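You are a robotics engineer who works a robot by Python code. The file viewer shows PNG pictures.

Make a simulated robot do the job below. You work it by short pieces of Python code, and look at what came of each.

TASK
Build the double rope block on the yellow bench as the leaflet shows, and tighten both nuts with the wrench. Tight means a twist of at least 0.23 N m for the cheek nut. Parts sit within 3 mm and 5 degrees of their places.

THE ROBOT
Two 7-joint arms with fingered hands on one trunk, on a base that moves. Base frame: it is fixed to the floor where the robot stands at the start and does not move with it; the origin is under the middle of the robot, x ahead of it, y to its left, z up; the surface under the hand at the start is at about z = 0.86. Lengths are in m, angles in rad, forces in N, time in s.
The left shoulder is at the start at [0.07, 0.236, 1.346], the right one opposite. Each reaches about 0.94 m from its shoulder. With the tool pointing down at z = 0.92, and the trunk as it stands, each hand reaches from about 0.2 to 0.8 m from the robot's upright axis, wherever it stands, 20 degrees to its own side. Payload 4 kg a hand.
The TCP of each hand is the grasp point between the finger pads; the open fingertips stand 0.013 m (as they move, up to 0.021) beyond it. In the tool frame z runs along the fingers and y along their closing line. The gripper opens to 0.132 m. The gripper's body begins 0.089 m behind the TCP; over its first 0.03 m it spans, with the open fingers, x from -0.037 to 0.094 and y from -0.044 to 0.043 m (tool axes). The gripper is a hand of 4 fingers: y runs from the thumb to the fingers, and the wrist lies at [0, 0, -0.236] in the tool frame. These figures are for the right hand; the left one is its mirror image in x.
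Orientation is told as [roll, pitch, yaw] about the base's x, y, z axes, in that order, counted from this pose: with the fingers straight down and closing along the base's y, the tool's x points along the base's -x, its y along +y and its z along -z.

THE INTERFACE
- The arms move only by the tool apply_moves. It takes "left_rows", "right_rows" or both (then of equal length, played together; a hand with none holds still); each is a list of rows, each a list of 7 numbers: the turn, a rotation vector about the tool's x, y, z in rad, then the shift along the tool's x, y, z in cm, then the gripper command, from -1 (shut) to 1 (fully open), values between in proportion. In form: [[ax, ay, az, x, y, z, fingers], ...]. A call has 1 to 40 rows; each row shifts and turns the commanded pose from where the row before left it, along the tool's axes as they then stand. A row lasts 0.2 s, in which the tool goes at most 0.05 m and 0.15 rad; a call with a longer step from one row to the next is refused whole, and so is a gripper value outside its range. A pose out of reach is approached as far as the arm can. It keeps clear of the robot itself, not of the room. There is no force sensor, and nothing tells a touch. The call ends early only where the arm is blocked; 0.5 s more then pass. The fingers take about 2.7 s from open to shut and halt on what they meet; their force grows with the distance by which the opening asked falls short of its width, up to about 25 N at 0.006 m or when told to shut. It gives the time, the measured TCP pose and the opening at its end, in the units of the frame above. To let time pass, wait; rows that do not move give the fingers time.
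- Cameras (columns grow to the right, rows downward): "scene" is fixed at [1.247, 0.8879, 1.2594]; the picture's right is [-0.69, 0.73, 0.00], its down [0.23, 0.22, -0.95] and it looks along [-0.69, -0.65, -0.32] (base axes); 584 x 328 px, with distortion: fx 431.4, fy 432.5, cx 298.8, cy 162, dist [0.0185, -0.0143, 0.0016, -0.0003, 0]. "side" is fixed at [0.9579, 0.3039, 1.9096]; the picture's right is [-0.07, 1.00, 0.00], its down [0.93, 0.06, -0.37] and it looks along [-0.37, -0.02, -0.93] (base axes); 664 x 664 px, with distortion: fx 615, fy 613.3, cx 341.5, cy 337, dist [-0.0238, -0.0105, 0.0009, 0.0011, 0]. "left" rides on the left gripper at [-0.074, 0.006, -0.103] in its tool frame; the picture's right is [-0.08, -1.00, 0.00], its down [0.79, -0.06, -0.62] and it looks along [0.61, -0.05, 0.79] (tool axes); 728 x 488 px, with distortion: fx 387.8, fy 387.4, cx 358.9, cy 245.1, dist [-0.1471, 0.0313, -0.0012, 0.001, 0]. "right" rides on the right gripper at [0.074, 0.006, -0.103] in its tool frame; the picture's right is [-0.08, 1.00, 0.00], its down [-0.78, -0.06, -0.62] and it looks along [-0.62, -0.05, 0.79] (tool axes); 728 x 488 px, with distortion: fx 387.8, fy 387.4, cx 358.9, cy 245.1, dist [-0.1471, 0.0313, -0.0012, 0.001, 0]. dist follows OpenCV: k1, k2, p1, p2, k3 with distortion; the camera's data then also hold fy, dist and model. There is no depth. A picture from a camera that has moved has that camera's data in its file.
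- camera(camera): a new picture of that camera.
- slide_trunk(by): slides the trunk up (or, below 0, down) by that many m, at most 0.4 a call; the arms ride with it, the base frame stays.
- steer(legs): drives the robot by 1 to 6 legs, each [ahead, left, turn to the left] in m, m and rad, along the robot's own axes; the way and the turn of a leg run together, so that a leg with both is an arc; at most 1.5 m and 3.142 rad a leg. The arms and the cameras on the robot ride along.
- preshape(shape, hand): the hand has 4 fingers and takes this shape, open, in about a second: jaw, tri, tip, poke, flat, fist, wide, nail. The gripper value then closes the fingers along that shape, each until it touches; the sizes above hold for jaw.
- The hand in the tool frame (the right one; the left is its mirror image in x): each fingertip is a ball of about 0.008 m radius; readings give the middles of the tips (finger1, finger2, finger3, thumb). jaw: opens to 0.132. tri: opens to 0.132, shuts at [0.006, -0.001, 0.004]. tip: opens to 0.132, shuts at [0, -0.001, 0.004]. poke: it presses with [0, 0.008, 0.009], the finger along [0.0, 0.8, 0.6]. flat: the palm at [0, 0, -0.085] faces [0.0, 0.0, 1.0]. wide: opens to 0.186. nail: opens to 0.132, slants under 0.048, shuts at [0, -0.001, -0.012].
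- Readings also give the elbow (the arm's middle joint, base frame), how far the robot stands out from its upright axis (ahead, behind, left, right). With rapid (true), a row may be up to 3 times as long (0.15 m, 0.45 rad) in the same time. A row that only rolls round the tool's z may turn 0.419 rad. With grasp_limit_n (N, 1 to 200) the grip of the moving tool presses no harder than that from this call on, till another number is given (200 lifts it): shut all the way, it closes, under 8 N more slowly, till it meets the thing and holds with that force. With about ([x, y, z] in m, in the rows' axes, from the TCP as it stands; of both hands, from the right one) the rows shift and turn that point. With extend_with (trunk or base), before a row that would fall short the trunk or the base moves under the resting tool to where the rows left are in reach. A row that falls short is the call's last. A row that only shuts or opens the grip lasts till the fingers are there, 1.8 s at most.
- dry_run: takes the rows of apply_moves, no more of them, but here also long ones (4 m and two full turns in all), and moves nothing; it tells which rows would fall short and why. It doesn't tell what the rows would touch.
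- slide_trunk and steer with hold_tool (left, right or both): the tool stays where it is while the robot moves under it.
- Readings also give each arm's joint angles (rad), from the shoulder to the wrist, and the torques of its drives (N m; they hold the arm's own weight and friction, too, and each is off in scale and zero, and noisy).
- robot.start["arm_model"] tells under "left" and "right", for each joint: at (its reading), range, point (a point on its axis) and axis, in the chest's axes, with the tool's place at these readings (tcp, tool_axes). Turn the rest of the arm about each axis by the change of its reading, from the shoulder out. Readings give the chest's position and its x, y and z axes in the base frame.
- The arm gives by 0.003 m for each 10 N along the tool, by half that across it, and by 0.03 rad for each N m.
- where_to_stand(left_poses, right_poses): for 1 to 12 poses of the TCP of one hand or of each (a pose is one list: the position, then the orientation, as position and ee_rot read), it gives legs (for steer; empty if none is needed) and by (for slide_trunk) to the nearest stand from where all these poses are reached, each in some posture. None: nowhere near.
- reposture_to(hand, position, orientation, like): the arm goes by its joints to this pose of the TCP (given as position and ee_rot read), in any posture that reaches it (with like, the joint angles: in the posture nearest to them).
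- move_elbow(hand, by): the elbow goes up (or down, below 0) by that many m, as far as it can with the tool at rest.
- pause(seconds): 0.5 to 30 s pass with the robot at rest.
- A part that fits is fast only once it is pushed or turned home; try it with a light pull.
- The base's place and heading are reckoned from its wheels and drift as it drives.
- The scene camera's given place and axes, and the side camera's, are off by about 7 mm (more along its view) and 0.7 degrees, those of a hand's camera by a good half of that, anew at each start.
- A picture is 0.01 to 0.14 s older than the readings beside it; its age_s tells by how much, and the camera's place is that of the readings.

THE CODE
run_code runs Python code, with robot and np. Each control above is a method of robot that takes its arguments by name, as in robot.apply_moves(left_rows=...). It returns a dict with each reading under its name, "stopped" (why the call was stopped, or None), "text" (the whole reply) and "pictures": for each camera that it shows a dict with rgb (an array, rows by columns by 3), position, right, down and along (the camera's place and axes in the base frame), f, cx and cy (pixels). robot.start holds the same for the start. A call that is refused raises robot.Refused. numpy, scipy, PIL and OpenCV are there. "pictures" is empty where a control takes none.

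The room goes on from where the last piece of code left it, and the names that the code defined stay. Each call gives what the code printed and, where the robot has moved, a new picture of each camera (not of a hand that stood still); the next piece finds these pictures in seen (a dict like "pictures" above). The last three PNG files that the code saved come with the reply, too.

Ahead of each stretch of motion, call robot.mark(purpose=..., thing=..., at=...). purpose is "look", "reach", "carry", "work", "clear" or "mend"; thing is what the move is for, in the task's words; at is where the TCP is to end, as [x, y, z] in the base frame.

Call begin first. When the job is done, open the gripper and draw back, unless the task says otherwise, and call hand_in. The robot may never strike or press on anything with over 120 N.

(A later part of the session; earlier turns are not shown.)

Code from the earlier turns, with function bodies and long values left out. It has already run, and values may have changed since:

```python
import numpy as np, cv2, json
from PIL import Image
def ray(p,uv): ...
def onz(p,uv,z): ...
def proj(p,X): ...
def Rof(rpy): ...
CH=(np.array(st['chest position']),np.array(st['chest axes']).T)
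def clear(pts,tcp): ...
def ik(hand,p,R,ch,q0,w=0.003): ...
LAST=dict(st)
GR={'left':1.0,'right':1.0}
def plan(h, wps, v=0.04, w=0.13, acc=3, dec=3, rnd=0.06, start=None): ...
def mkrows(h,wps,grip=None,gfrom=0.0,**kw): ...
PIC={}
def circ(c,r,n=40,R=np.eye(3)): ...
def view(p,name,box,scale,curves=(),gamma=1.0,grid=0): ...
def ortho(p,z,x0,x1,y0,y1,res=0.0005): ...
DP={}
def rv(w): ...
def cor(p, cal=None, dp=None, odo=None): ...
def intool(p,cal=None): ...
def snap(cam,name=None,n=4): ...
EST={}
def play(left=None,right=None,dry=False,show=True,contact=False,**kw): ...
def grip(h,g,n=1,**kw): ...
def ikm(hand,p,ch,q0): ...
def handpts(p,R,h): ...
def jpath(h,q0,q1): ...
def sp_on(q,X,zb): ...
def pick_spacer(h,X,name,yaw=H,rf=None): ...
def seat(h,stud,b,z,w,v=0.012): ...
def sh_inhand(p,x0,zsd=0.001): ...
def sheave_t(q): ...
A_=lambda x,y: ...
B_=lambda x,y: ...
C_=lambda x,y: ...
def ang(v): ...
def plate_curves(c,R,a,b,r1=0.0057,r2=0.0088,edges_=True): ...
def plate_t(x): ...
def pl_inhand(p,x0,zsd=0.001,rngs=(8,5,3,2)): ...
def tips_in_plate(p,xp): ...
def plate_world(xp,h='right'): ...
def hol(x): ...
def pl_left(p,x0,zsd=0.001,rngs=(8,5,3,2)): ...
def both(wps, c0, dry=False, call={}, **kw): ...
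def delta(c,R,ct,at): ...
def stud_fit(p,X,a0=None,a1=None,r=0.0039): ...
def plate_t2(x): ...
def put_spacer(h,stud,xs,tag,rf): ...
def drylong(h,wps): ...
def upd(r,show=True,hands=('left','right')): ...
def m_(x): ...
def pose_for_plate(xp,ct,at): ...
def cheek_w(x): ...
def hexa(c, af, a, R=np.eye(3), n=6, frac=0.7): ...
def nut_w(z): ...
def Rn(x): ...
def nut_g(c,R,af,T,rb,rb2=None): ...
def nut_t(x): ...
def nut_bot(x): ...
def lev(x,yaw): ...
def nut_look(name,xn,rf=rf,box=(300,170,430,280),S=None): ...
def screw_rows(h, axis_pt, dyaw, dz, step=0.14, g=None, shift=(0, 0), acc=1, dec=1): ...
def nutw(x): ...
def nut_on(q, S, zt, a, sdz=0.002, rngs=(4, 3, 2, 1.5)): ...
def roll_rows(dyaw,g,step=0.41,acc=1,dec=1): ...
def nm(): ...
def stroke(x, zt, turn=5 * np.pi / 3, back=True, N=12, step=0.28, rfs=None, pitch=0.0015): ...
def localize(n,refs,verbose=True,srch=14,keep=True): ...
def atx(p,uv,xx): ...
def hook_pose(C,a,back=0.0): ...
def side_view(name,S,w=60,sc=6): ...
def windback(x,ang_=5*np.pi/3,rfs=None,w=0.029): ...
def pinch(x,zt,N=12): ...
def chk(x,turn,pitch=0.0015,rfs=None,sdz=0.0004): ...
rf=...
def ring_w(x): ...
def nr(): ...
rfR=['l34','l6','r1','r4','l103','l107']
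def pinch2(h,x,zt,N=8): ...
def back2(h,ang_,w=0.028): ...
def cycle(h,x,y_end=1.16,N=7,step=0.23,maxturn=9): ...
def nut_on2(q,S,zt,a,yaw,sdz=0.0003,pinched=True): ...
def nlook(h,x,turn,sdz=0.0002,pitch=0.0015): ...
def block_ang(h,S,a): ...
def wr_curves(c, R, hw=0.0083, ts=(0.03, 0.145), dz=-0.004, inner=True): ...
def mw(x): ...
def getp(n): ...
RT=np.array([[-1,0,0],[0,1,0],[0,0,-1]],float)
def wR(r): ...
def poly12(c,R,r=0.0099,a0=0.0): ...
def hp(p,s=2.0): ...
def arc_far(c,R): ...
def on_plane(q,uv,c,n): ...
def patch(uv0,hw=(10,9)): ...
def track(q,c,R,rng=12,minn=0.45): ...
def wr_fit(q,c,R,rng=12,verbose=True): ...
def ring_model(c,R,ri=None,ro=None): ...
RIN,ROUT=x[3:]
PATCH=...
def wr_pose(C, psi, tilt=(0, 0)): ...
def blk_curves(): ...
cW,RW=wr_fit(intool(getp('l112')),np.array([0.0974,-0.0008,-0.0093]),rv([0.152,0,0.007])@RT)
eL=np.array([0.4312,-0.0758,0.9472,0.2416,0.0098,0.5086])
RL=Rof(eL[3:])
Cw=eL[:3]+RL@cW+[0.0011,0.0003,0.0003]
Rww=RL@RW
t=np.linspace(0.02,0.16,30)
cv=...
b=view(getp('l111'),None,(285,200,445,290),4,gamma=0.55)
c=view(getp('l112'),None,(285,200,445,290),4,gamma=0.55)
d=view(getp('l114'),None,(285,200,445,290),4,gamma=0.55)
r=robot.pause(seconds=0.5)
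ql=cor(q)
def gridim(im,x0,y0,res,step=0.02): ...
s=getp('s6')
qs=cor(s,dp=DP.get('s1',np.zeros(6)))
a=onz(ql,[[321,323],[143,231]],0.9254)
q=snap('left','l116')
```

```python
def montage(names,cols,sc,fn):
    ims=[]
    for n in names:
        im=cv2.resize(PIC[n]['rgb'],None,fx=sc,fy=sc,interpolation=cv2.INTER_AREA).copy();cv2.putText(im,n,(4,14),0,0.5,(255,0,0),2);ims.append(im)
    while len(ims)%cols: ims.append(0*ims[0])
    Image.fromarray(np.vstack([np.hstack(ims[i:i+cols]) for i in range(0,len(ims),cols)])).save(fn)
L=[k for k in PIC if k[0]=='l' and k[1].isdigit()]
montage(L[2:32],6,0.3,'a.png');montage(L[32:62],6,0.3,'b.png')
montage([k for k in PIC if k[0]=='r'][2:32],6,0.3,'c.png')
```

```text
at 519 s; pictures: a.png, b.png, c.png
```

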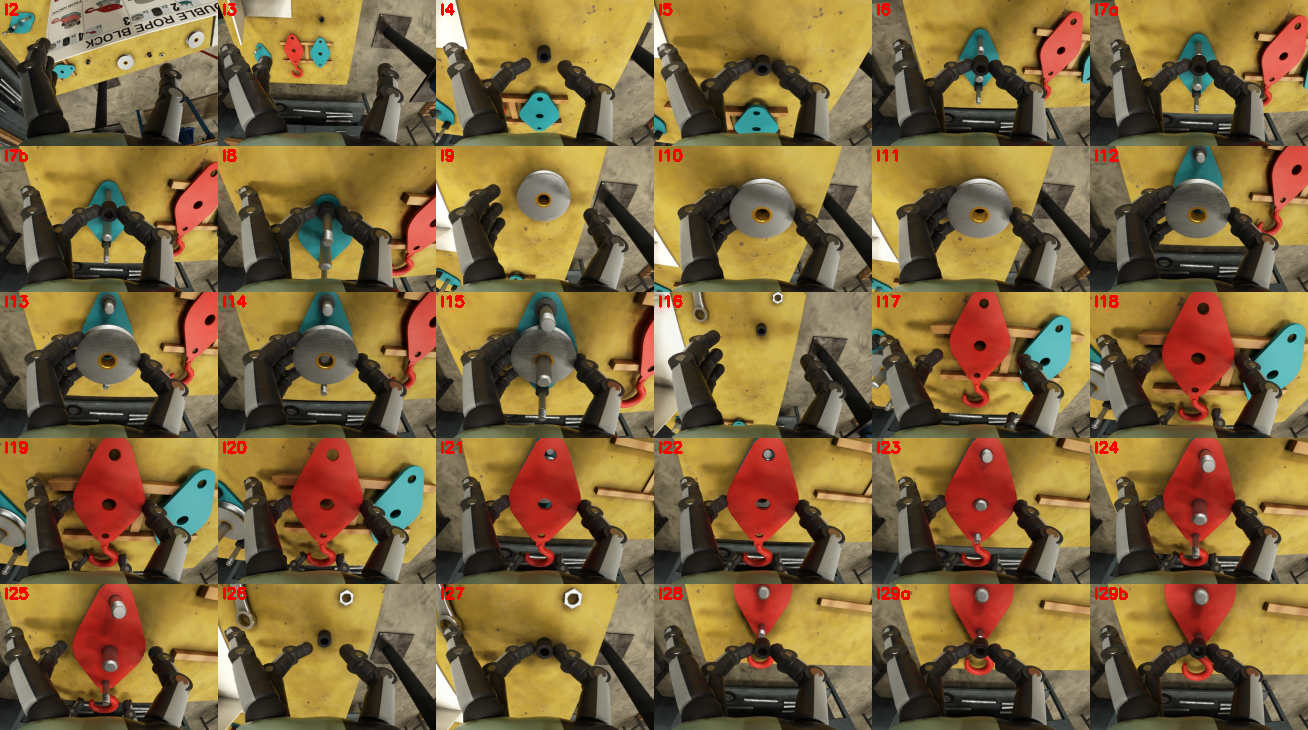

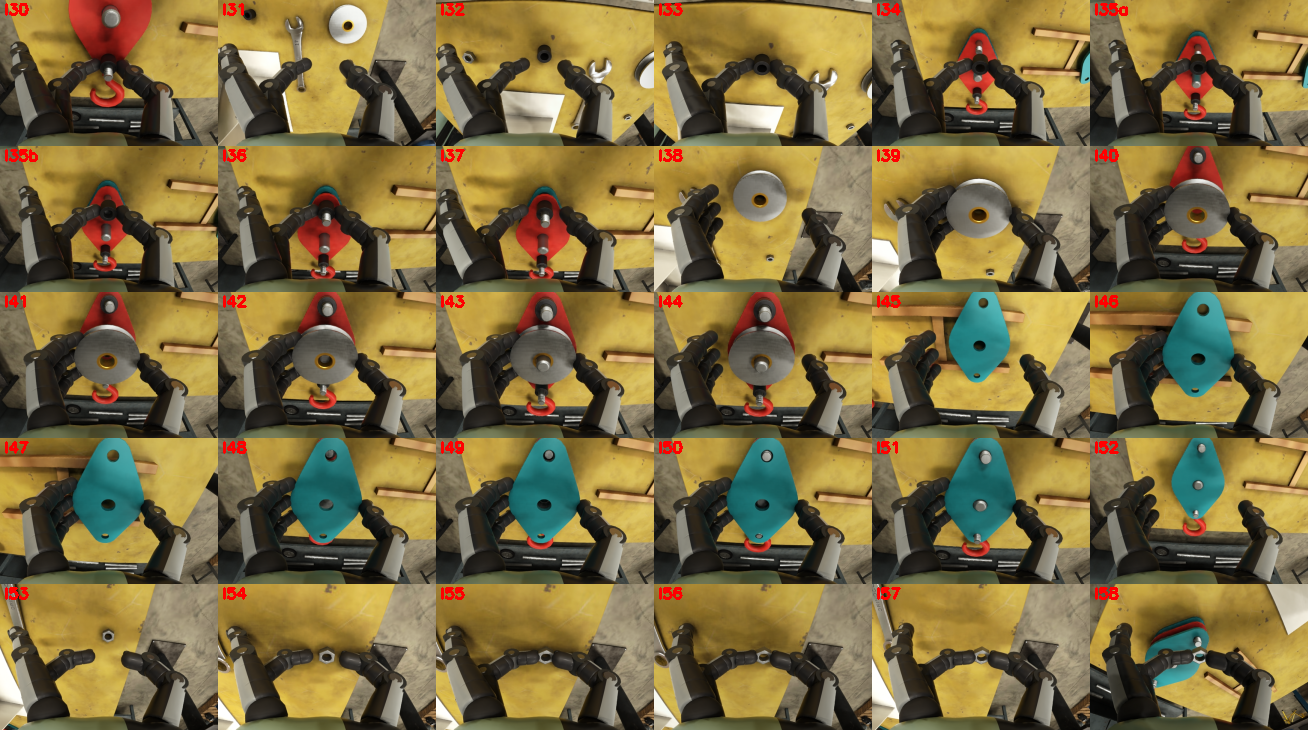

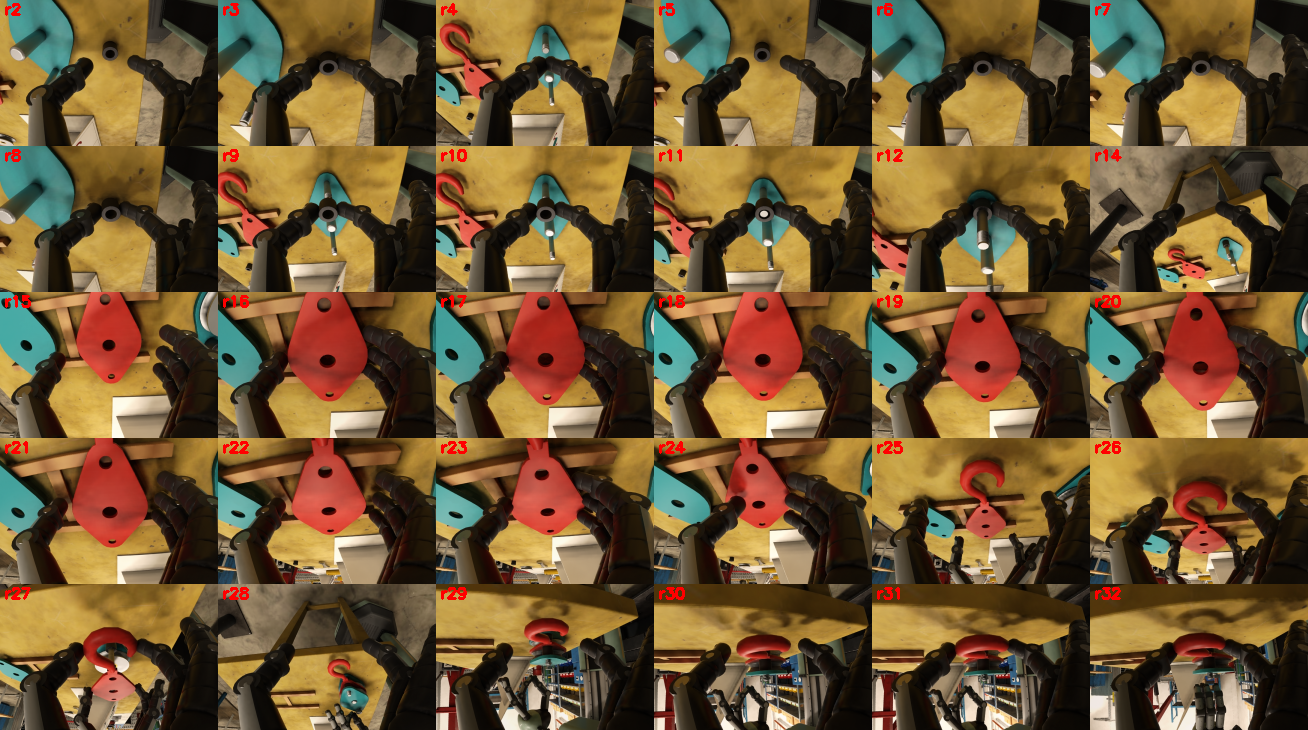

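```python
for n in['l46','l47','l48','l49','l50','l51']: print(n,PIC[n]['tips'],np.round(PIC[n]['tcp'],4))
ims=[view(PIC[n],None,(220,120,520,370),1.45,gamma=0.7,grid=50) for n in['l46','l47','l48','l49','l50','l51']]
Image.fromarray(np.vstack([np.hstack(ims[:3]),np.hstack(ims[3:])])).save('a.png')
for n in['l54','l55','l56','l57','l58','l59','l60']: print(n,PIC[n]['tips'])
ql=cor(PIC['l116'])
Image.fromarray(gridim(ortho(ql,0.9254,0.27,0.42,-0.15,0.07,0.0002),0.27,-0.15,0.0002,0.01)).save('b.png')
```

```text
l46 [[-0.0234  0.0421  0.0051]
 [ 0.0003  0.0483  0.0051]
 [ 0.0229  0.0423  0.0047]
 [-0.0001 -0.0489  0.0036]] [ 0.6287 -0.0213  0.8815]
l47 [[-0.0234  0.0421  0.0051]
 [ 0.0003  0.0483  0.0051]
 [ 0.0229  0.0423  0.0047]
 [-0.0004 -0.049   0.0036]] [ 0.6274 -0.0223  0.8949]
l48 [[-0.0234  0.0421  0.0051]
 [ 0.0003  0.0483  0.0051]
 [ 0.0229  0.0423  0.0047]
 [-0.0004 -0.049   0.0036]] [ 0.3584 -0.0652  0.9471]
l49 [[-0.0234  0.0421  0.0051]
 [ 0.0003  0.0483  0.0051]
 [ 0.0229  0.0423  0.0047]
 [-0.0004 -0.049   0.0036]] [ 0.357  -0.0647  0.9344]
l50 [[-0.0234  0.0421  0.0051]
 [ 0.0003  0.0483  0.0051]
 [ 0.0229  0.0423  0.0047]
 [-0.0004 -0.049   0.0036]] [ 0.3578 -0.0655  0.9271]
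l51 [[-0.0234  0.0421  0.0051]
 [ 0.0003  0.0483  0.0051]
 [ 0.0229  0.0423  0.0047]
 [-0.0004 -0.049   0.0036]] [ 0.3563 -0.0649  0.917 ]
l54 [[-0.0233  0.0979 -0.0076]
 [ 0.      0.0216 -0.0118]
 [ 0.0219  0.1015 -0.0105]
 [-0.0006 -0.0234 -0.0129]]
l55 [[-0.0223  0.0976 -0.0066]
 [-0.0002  0.0118 -0.0112]
 [ 0.0231  0.0978 -0.007 ]
 [ 0.0002 -0.0183 -0.0134]]
l56 [[-0.0232  0.0838  0.0009]
 [-0.0005  0.0132 -0.0107]
 [ 0.0233  0.0924 -0.0033]
 [ 0.0002 -0.0183 -0.0134]]
l57 [[-0.0231  0.0831  0.0014]
 [-0.0005  0.0132 -0.0107]
 [ 0.0233  0.0924 -0.0033]
 [ 0.0002 -0.0183 -0.0134]]
l58 [[-0.0231  0.0831  0.0014]
 [-0.0006  0.0118 -0.0107]
 [ 0.0233  0.0924 -0.0033]
 [ 0.0002 -0.0183 -0.0134]]
l59 [[-0.0231  0.0831  0.0014]
 [-0.0006  0.0118 -0.0107]
 [ 0.0233  0.0924 -0.0033]
 [ 0.0002 -0.0183 -0.0134]]
l60 [[-0.0231  0.0831  0.0014]
 [-0.0006  0.0118 -0.0107]
 [ 0.0233  0.0924 -0.0033]
 [ 0.0002 -0.0183 -0.0134]]
at 519 s; pictures: a.png, b.png
```

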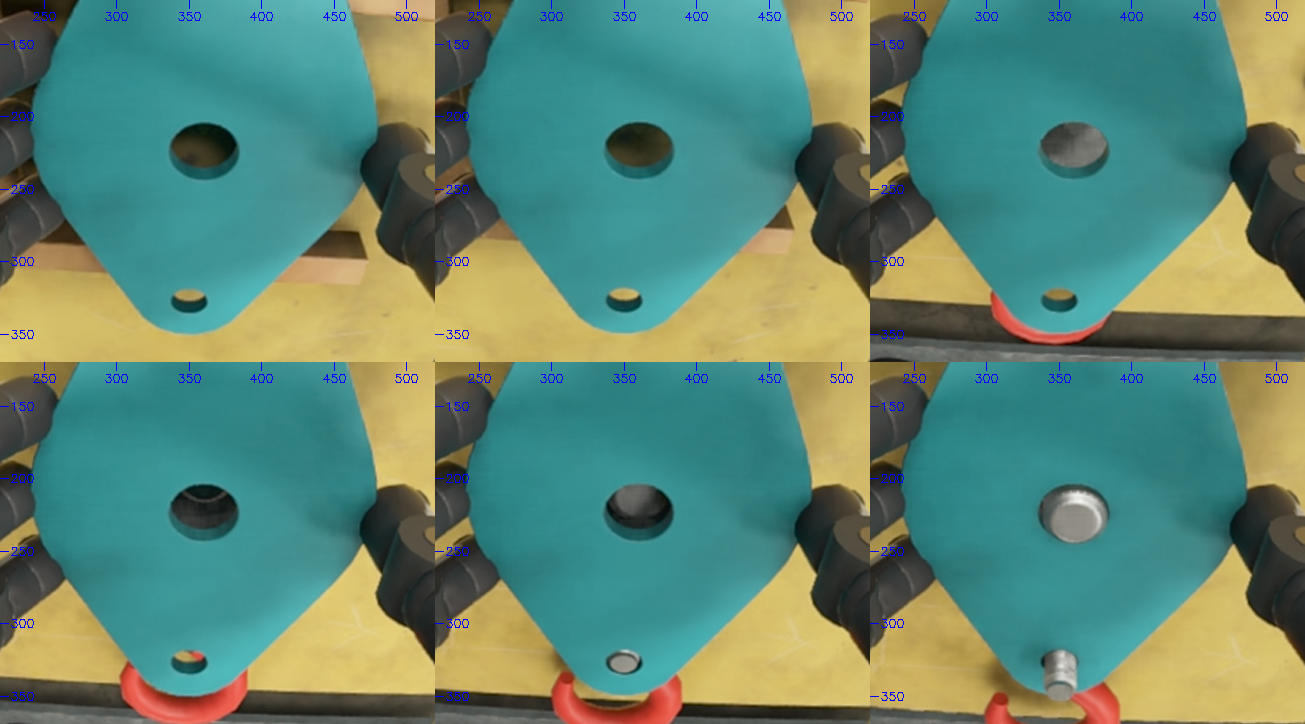

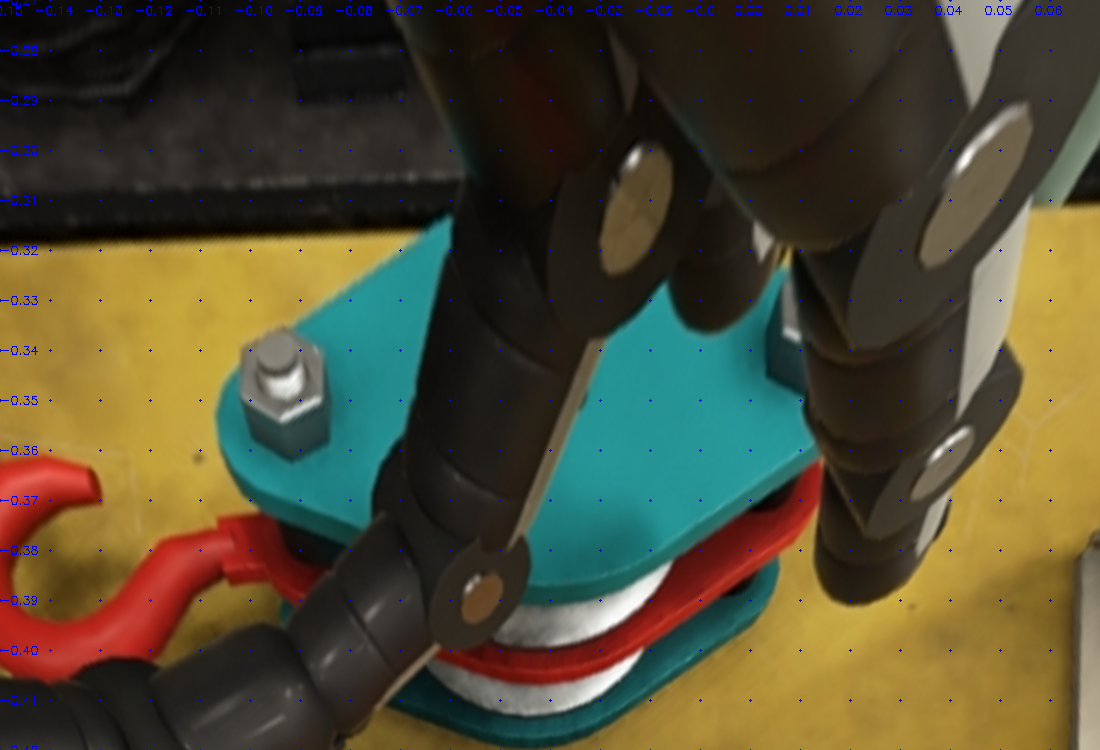

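```python
def bp(name,uv,x):
    q=intool(PIC[name]);d=ray(q,np.array([uv],float))[0];o=np.array(q['position']);return (o+d*(x-o[0])/d[0]).round(4)
print('r73',PIC['r73']['tips'][[0,3]])
print(bp('r73',(578,132),0.0325),bp('r73',(686,206),0.0335),bp('r73',(200,235),0.011),bp('r73',(100,322),0.012))
print('r72',bp('r72',(467,132),0.0325),bp('r72',(580,190),0.0335),bp('r72',(245,231),0.011),bp('r72',(140,305),0.012))
print('l112 nail',bp('l112',(256,227),-0.0095),bp('l112',(166,283),-0.0105),bp('l112',(479,241),-0.011),bp('l112',(575,303),-0.012))
S2n=onz(ql,proj(ql,[0.3405,-0.0942,0.9254]),0.9254)
x=stud_fit(PIC['l116'],S2n);print(x)
s=snap('side','s7');view(s,'a.png',(90,180,250,300),7,grid=20)
def blk_model(S2,a):
    u=np.array([np.cos(a),np.sin(a)]);S1=S2+0.1121*u;Hk=np.r_[S2-0.0682*u,0.8867];return S1,Hk
S2=x[:2];S1,HK=blk_model(S2,1.737)
view(ql,'b.png',(110,140,520,400),3,curves=blk_curves())
view(cor(PIC['r73']),'c.png',(260,150,480,340),5,curves=blk_curves()[:1]+blk_curves()[5:],gamma=0.7)
```

```text
r73 [[ 0.0225  0.0403  0.0064]
 [ 0.0001 -0.0416  0.0041]]
[ 0.0325  0.0514 -0.0164] [ 0.0335  0.0546 -0.0504] [ 0.011  -0.0443 -0.0181] [ 0.012  -0.0571 -0.0494]
r72 [ 0.0325  0.0254 -0.0138] [ 0.0335  0.0384 -0.0439] [ 0.011  -0.0318 -0.0177] [ 0.012  -0.0494 -0.0446]
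l112 nail [-0.0095  0.0321 -0.0181] [-0.0105  0.0492 -0.0456] [-0.011  -0.0357 -0.0203] [-0.012  -0.0553 -0.0465]
fit [ 0.34   -0.0936  0.0048] +- [0.0002 0.0002 0.0002] n 24 res px 0.42
[ 0.34   -0.0936  0.0048]
at 519 s; pictures: a.png, b.png, c.png
```

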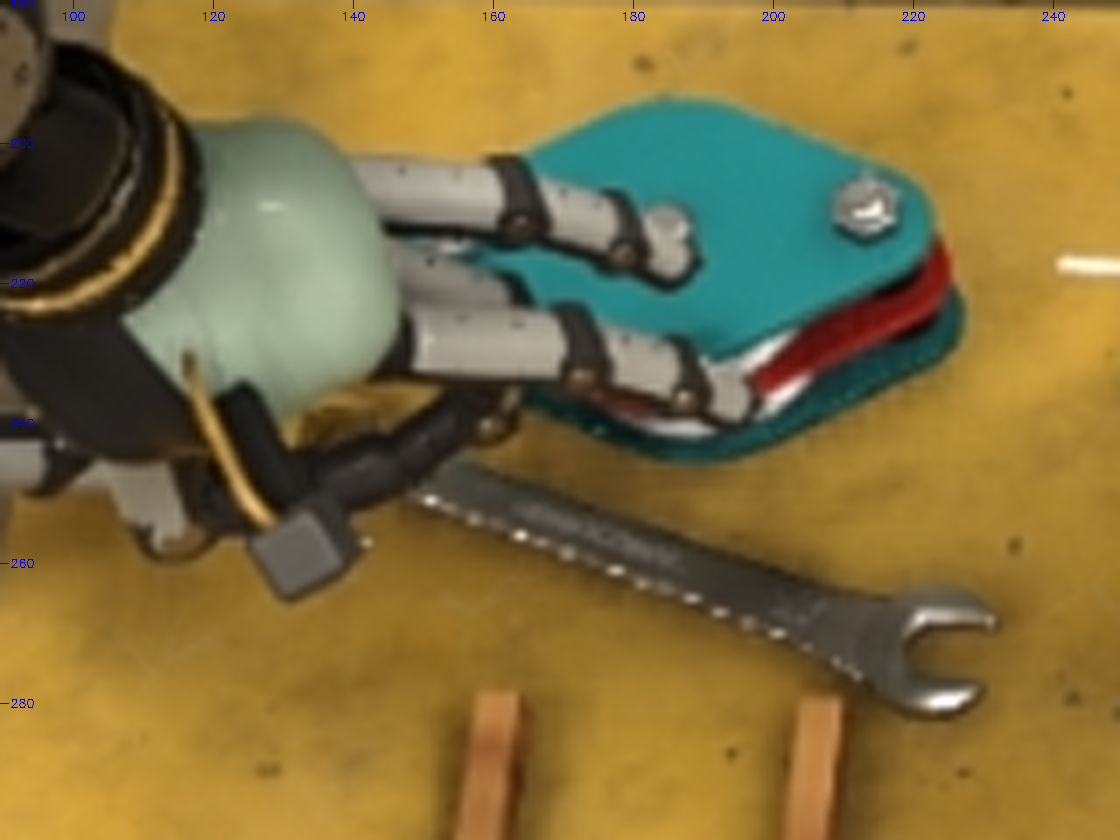

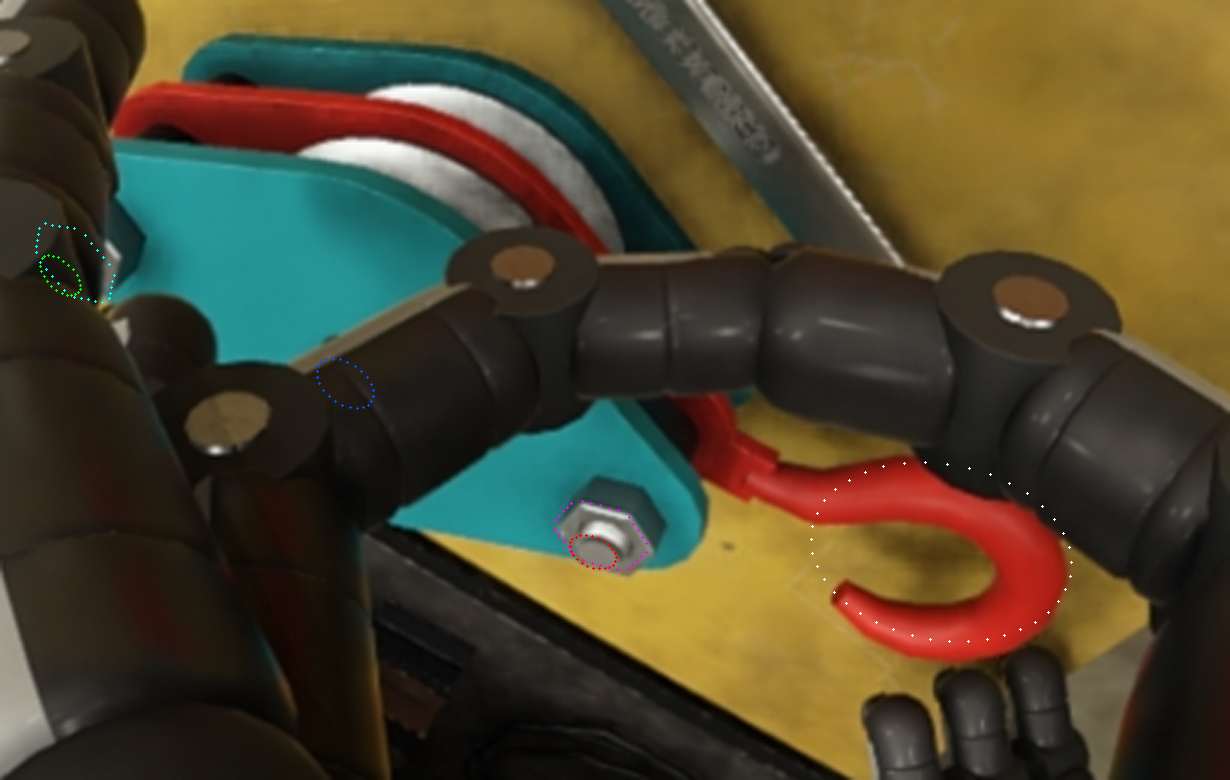

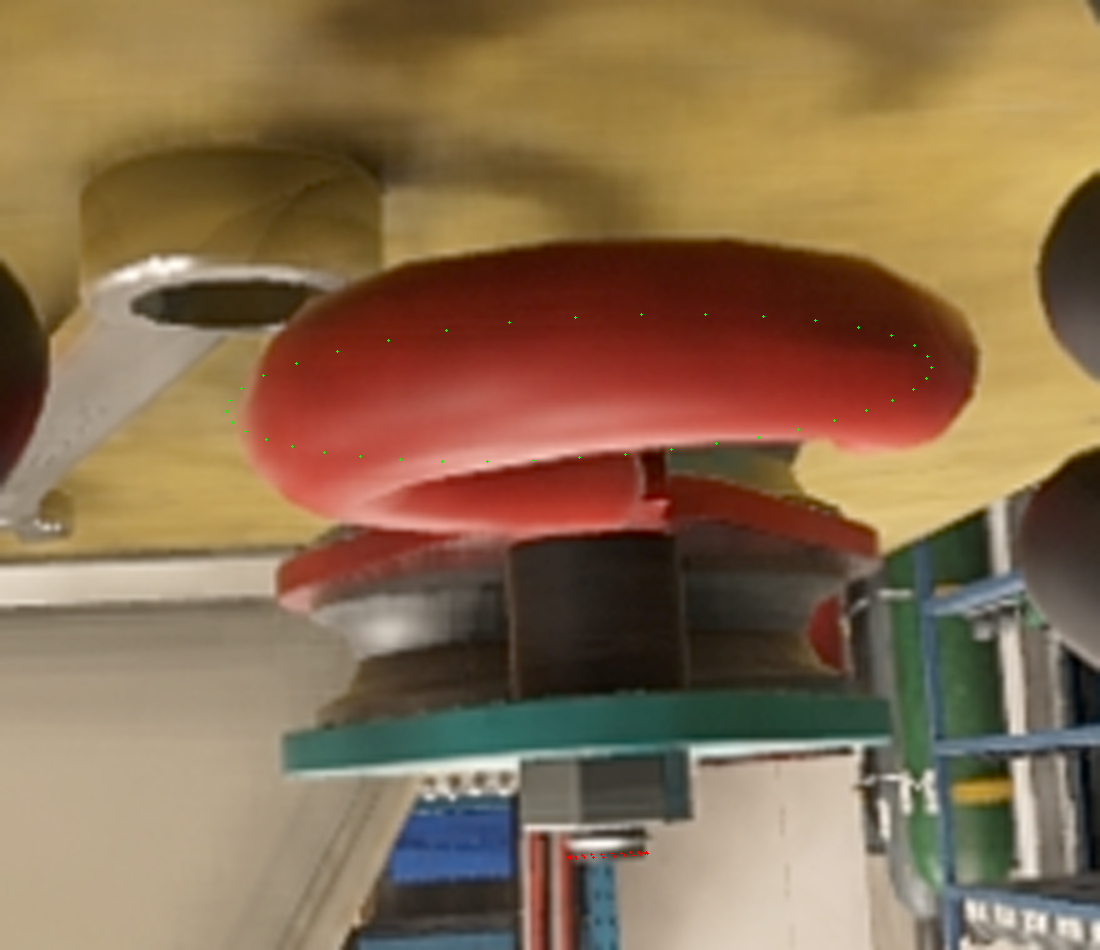

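```python
qr=cor(PIC['r73'])
print([ (X.mean(0)).round(4) for X,v in PATCH])
print('ring from right cam',onz(qr,[[306.5,211]],0.8712))
t17=(PATCH[0][0].mean(0)+PATCH[1][0].mean(0))/2
c17=np.array([0.4225,0.0015]);cG=np.array([0.3965,-0.0795])
aw=np.arctan2(*(c17-cG)[::-1]);uw=np.array([np.cos(aw),np.sin(aw)]);CR=np.r_[c17-t17[0]*uw,0.8712];print(aw,CR)
def wr_outline(c,R):
    t=np.linspace(0.03,0.13,30)
    return [circ(c,ROUT,40,R),c+np.c_[t,0.0075+0*t,-0.005+0*t]@R.T,c+np.c_[t,-0.0075+0*t,-0.005+0*t]@R.T,np.array([c+R@X.mean(0) for X,v in PATCH]),circ(c+R@[0.098,0,-0.004],0.002,12,R)]
view(ql,'a.png',(170,0,450,260),4,curves=wr_outline(CR,rv([0,0,aw])))
aS=1.70;S1,HK=blk_model(S2,aS);ub=np.array([np.cos(aS),np.sin(aS),0])
view(qr,'b.png',(240,150,480,340),4,curves=wr_outline(CR,rv([0,0,aw]))[:3]+blk_curves()[5:],gamma=0.7)
print(S1,S2,HK,(S1+S2)/2)
```

```text
[array([ 0.1485,  0.0002, -0.0037]), array([ 0.1416, -0.    , -0.0037]), array([ 0.106 ,  0.0004, -0.0037]), array([ 0.0978,  0.0004, -0.0037]), array([ 0.0881,  0.0003, -0.0037]), array([ 0.0769,  0.0001, -0.0037]), array([ 0.0644, -0.0001, -0.0037])]
ring from right cam [ 0.3787 -0.1335  0.8712]
1.2601977264238693 [ 0.3782 -0.1366  0.8712]
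[0.3256 0.0175] [ 0.34   -0.0936] [ 0.3488 -0.1613  0.8867] [ 0.3328 -0.0381]
at 519 s; pictures: a.png, b.png
```

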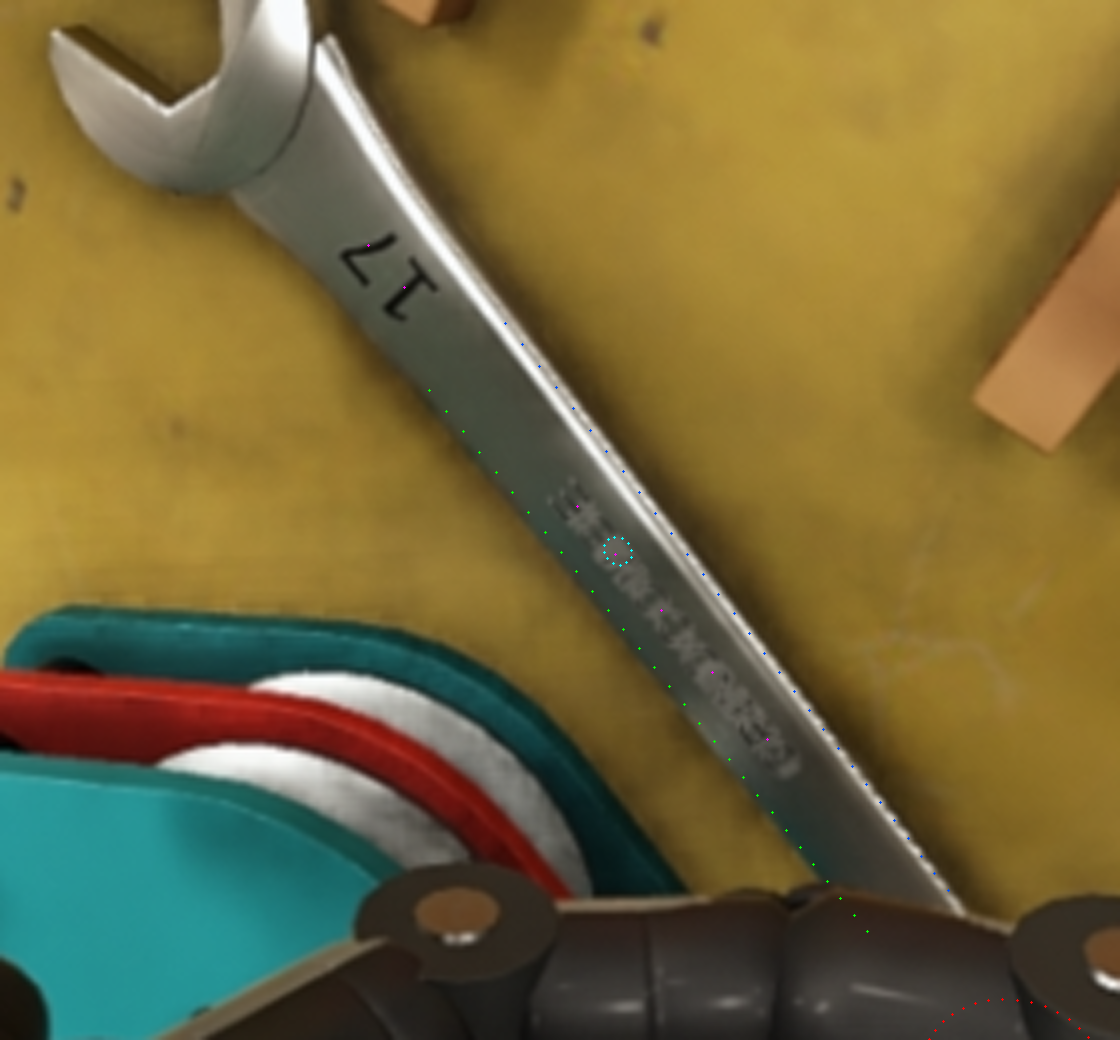

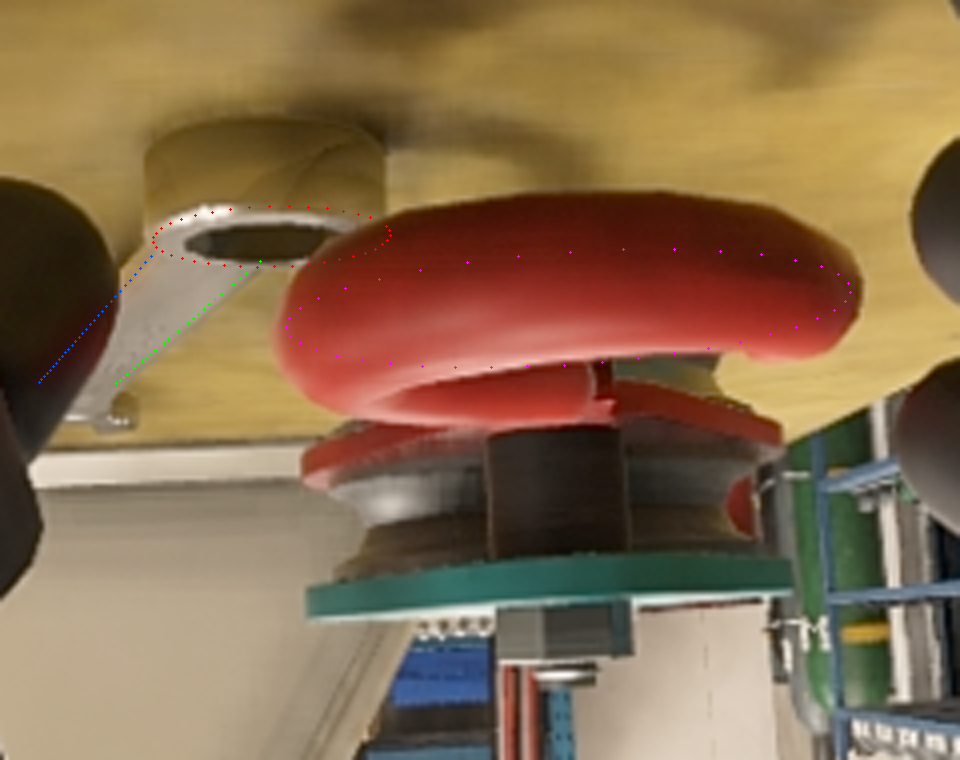

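```python
WG=CR[:2]+0.098*uw;BC=(S1+S2)/2;print(WG,BC)
def gw_(gap): return 2*gap/0.132-1
def chk(h,poses,q=None):
    qq=np.array(LAST[h+'_joint angles']) if q is None else q;o_=[]
    for o in poses:
        o=np.array(o,float);qq,err,pts,pp=ik(h,o[:3],Rof(o[3:]),CH,qq);o_.append(pts)
        print(h,o.round(3),qq.round(2),round(err,4),'leaflet',round(clear(pts,o[:3]),3),'elbow',pts[3].round(2),'wrist',pts[4].round(2))
    return o_
def armd(a,b,ta,tb):
    A=np.vstack([np.linspace(a[3],a[4],15),np.linspace(a[4],a[5],5),np.linspace(a[5],ta,10)]);B=np.vstack([np.linspace(b[3],b[4],15),np.linspace(b[4],b[5],5),np.linspace(b[5],tb,10)])
    return np.linalg.norm(A[:,None]-B[None],axis=2).min()
PL=[[0.495,-0.07,0.935,0,0,aw],[*WG,0.90,0,0,aw],[*WG,0.873,0,0,aw],[0.472,-0.03,0.885,0,0,1.6]]
PR=[[*BC,0.95,0,-0.05,aS],[*BC,0.9125,0,-0.05,aS],[0.268,-0.055,0.9125,0,-0.05,aS]]
a=chk('left',PL);b=chk('right',PR)
print(armd(a[0],b[1],PL[0][:3],PR[1][:3]),armd(a[2],b[2],PL[2][:3],PR[2][:3]),armd(a[3],b[1],PL[3][:3],PR[1][:3]))
rowsL=mkrows('left',[PL[0]],grip=gw_(0.028),v=0.02,w=0.1)
rowsR=mkrows('right',[[0.357,-0.185,0.935,0,-0.6,1.72],[0.338,-0.07,0.96,0,-0.12,aS],PR[0]],grip=gw_(0.106),v=0.025,w=0.1)
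print(len(rowsL),len(rowsR));play(left=rowsL,right=rowsR,dry=True)
```

```text
[ 0.4081 -0.0433] [ 0.3328 -0.0381]
left [ 0.495 -0.07   0.935  0.     0.     1.26 ] [ 1.65  0.1  -1.99  1.65 -1.15  0.04 -0.  ] 0.0 leaflet 0.137 elbow [0.53 0.19 1.36] wrist [ 0.49 -0.07  1.25]
left [ 0.408 -0.043  0.9    0.     0.     1.26 ] [ 1.57  0.08 -2.01  1.87 -1.15 -0.13  0.22] 0.0 leaflet 0.1 elbow [0.53 0.18 1.33] wrist [ 0.42 -0.05  1.21]
left [ 0.408 -0.043  0.873  0.     0.     1.26 ] [ 1.52  0.07 -2.05  1.82 -1.11 -0.17  0.18] 0.0 leaflet 0.08 elbow [0.53 0.18 1.31] wrist [ 0.42 -0.05  1.19]
left [ 0.472 -0.03   0.885  0.     0.     1.6  ] [ 1.53  0.18 -2.01  1.75 -1.13 -0.11  0.34] 0.0 leaflet 0.081 elbow [0.54 0.21 1.32] wrist [ 0.48 -0.03  1.2 ]
right [ 0.333 -0.038  0.95   0.    -0.05   1.7  ] [ 1.64  0.25 -1.96  2.27 -1.19 -0.18 -0.07] 0.0001 leaflet 0.119 elbow [ 0.35 -0.32  1.36] wrist [ 0.35 -0.05  1.26]
right [ 0.333 -0.038  0.912  0.    -0.05   1.7  ] [ 1.57  0.24 -2.03  2.21 -1.15 -0.26 -0.13] 0.0 leaflet 0.117 elbow [ 0.36 -0.31  1.33] wrist [ 0.36 -0.05  1.22]
right [ 0.268 -0.055  0.912  0.    -0.05   1.7  ] [ 1.54  0.27 -2.09  2.4  -1.17 -0.39  0.01] 0.0 leaflet 0.147 elbow [ 0.35 -0.32  1.32] wrist [ 0.3  -0.07  1.22]
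0.13744374201615933 0.12580163376483267 0.12938733571367916
11 11
11 every row is in reach
left fingertips at the last pose, as now bent (base frame): [[0.429, -0.026, 0.93], [0.493, -0.071, 0.947], [0.413, -0.069, 0.931], [0.502, -0.074, 0.948]]
right fingertips at the last pose, as now bent (base frame): [[0.296, -0.066, 0.943], [0.293, -0.044, 0.944], [0.289, -0.021, 0.946], [0.374, -0.033, 0.946]]
at 519 s; pictures: scene, side
```

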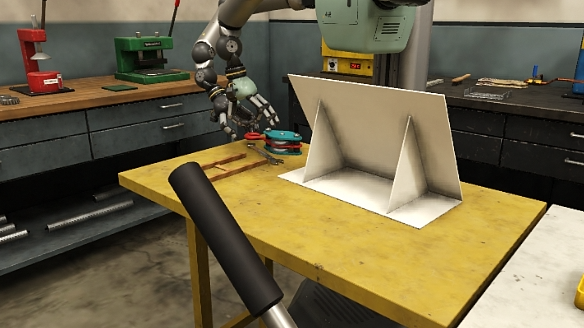

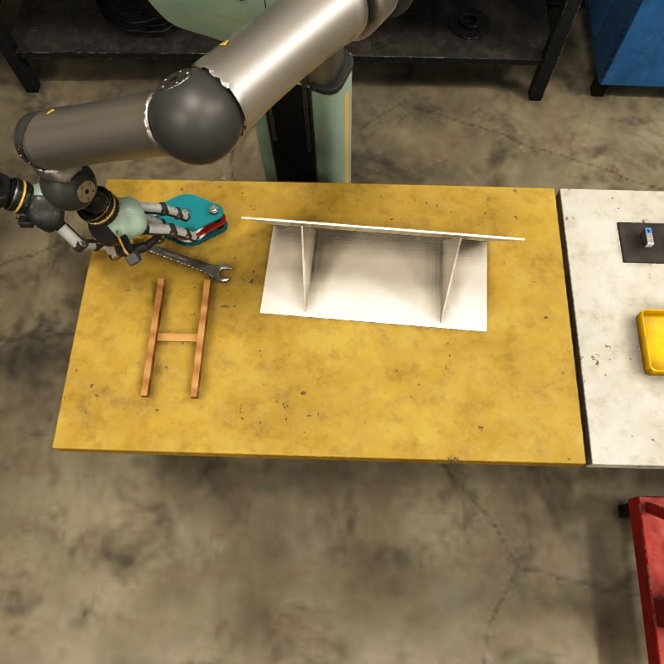

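```python
PL[0]=[0.505,-0.07,0.935,0,0,aw]
PR=[[*BC,0.948,0,-0.14,aS],[*BC,0.9125,0,-0.14,aS],[0.266,-0.075,0.9125,0,-0.14,aS]]
kwL=dict(v=0.025,w=0.14,acc=2,dec=2);wR_=[[0.357,-0.185,0.935,0,-0.65,1.72],[0.338,-0.07,0.96,0,-0.22,aS],PR[0]];kwR=dict(v=0.022,w=0.09)
def both_chk(oL,oR):
    qL=np.array(LAST['left_joint angles']);qR=np.array(LAST['right_joint angles']);d=[]
    for i in range(max(len(oL),len(oR))):
        a=oL[min(i,len(oL)-1)];b=oR[min(i,len(oR)-1)]
        qL,_,pa,_=ik('left',a[:3],Rof(a[3:]),CH,qL);qR,_,pb,_=ik('right',b[:3],Rof(b[3:]),CH,qR)
        d.append(round(armd(pa,pb,a[:3],b[:3]),3))
    print(d)
oL=plan('left',[PL[0]],**kwL)[1];oR=plan('right',wR_,**kwR)[1];both_chk(oL,oR);print(oR.round(3))
a=chk('left',PL);b=chk('right',PR)
print(armd(a[0],b[1],PL[0][:3],PR[1][:3]),armd(a[2],b[2],PL[2][:3],PR[2][:3]),armd(a[3],b[2],PL[3][:3],PR[2][:3]))
```

```text
[np.float64(0.15), np.float64(0.15), np.float64(0.151), np.float64(0.15), np.float64(0.151), np.float64(0.157), np.float64(0.162), np.float64(0.165), np.float64(0.161), np.float64(0.152), np.float64(0.149), np.float64(0.149)]
[[ 0.359 -0.194  0.896  0.004 -0.739  1.731]
 [ 0.359 -0.191  0.906  0.003 -0.716  1.728]
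 [ 0.357 -0.186  0.921  0.002 -0.676  1.724]
 [ 0.355 -0.17   0.934  0.001 -0.6    1.719]
 [ 0.351 -0.15   0.941  0.    -0.522  1.714]
 [ 0.348 -0.13   0.947  0.    -0.445  1.71 ]
 [ 0.345 -0.11   0.951  0.    -0.369  1.707]
 [ 0.341 -0.089  0.954  0.    -0.294  1.704]
 [ 0.338 -0.068  0.956  0.    -0.223  1.701]
 [ 0.335 -0.053  0.954  0.    -0.177  1.7  ]
 [ 0.334 -0.043  0.95   0.    -0.152  1.7  ]
 [ 0.333 -0.038  0.948  0.    -0.14   1.7  ]]
left [ 0.505 -0.07   0.935  0.     0.     1.26 ] [ 1.65  0.1  -1.99  1.62 -1.15  0.06 -0.03] 0.0 leaflet 0.138 elbow [0.53 0.19 1.36] wrist [ 0.5  -0.07  1.25]
left [ 0.408 -0.043  0.9    0.     0.     1.26 ] [ 1.57  0.08 -2.01  1.87 -1.15 -0.13  0.22] 0.0 leaflet 0.099 elbow [0.53 0.18 1.33] wrist [ 0.42 -0.05  1.21]
left [ 0.408 -0.043  0.873  0.     0.     1.26 ] [ 1.52  0.07 -2.05  1.82 -1.11 -0.17  0.18] 0.0 leaflet 0.08 elbow [0.53 0.18 1.31] wrist [ 0.42 -0.05  1.19]
left [ 0.472 -0.03   0.885  0.     0.     1.6  ] [ 1.53  0.18 -2.01  1.75 -1.13 -0.11  0.34] 0.0 leaflet 0.081 elbow [0.54 0.21 1.32] wrist [ 0.48 -0.03  1.2 ]
right [ 0.333 -0.038  0.948  0.    -0.14   1.7  ] [ 1.61  0.36 -1.96  2.28 -1.12 -0.19 -0.18] 0.0001 leaflet 0.119 elbow [ 0.34 -0.35  1.35] wrist [ 0.35 -0.08  1.26]
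right [ 0.333 -0.038  0.912  0.    -0.14   1.7  ] [ 1.54  0.34 -2.01  2.22 -1.08 -0.26 -0.24] 0.0 leaflet 0.117 elbow [ 0.34 -0.35  1.32] wrist [ 0.36 -0.08  1.22]
right [ 0.266 -0.075  0.912  0.    -0.14   1.7  ] [ 1.53  0.48 -2.09  2.43 -1.08 -0.4  -0.22] 0.0 leaflet 0.166 elbow [ 0.31 -0.38  1.32] wrist [ 0.3  -0.12  1.22]
0.14452640348545415 0.14084618621723172 0.1996972301755008
at 519 s; pictures: none, as the robot has not moved
```

```python
robot.mark(purpose='mend',thing='rope block (slide it aside to free the fallen wrench)',at=[float(v) for v in PR[0][:3]])
r=robot.preshape(shape='jaw',hand='left');upd(r,show=False);GR['left']=1.0
rowsL=mkrows('left',[PL[0]],grip=gw_(0.027),**kwL);rowsR=mkrows('right',wR_,grip=gw_(0.100),**kwR)
play(left=rowsL,right=rowsR)
print(LAST['left_fingertips'],LAST['right_fingertips'])
pr=snap('right','r74');localize('r74',rfR,keep=False);qr=cor(pr)
q=snap('left','l117');localize('l117',rf+['l116'],keep=False);ql=cor(q)
view(qr,'a.png',(130,0,600,380),2.5,curves=blk_curves()+[circ([*BC,0.9136],0.041,60)],gamma=0.8)
view(ql,'b.png',(0,0,728,488),1.6,curves=wr_outline(CR,rv([0,0,aw])))
```

```text
left [0.5053, -0.0703, 0.9353] [-0.003, -0.006, 1.251] gap 0.027 q [1.669, 0.089, -1.991, 1.635, -1.157, 0.065, -0.014] clr 0.139
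right [0.3333, -0.0381, 0.9496] [0.0, -0.135, 1.694] gap 0.1001 q [1.611, 0.377, -1.927, 2.313, -1.154, -0.187, -0.154] clr 0.119
t 523.7 chest z 1.3407
 read-plan [ 1.3  0.9  0.3 -3.  -6.  -6.6]
 read-plan [ 1.4  0.7  1.6  0.   5.  -3.4]
[[-0.0232, 0.0224, 0.0049], [-0.0008, 0.021, 0.0048], [0.0226, 0.0214, 0.0051], [0.0001, -0.023, 0.0038]] [[0.0233, 0.0583, 0.0056], [-0.0003, 0.0577, 0.0062], [-0.0228, 0.0581, 0.0054], [0.0, -0.0599, 0.0034]]
r74 dp [ 0.2 -0.2 -0.5  1.5 -1.6  0.5] +- [0.1 0.  0.  0.1 0.1 0.1] res 0.54 TCP [ 0.3344 -0.0389  0.9489 -0.0024 -0.1363  1.6975]
l117 dp [ 0.1 -0.4 -0.2 -0.9  1.4  0.1] +- [0.1 0.1 0.1 0.3 0.2 0.2] res 0.47 TCP [ 0.5057 -0.0699  0.9347 -0.0024 -0.0047  1.2537]
at 524 s; pictures: scene, right, left, side, a.png, b.png
```

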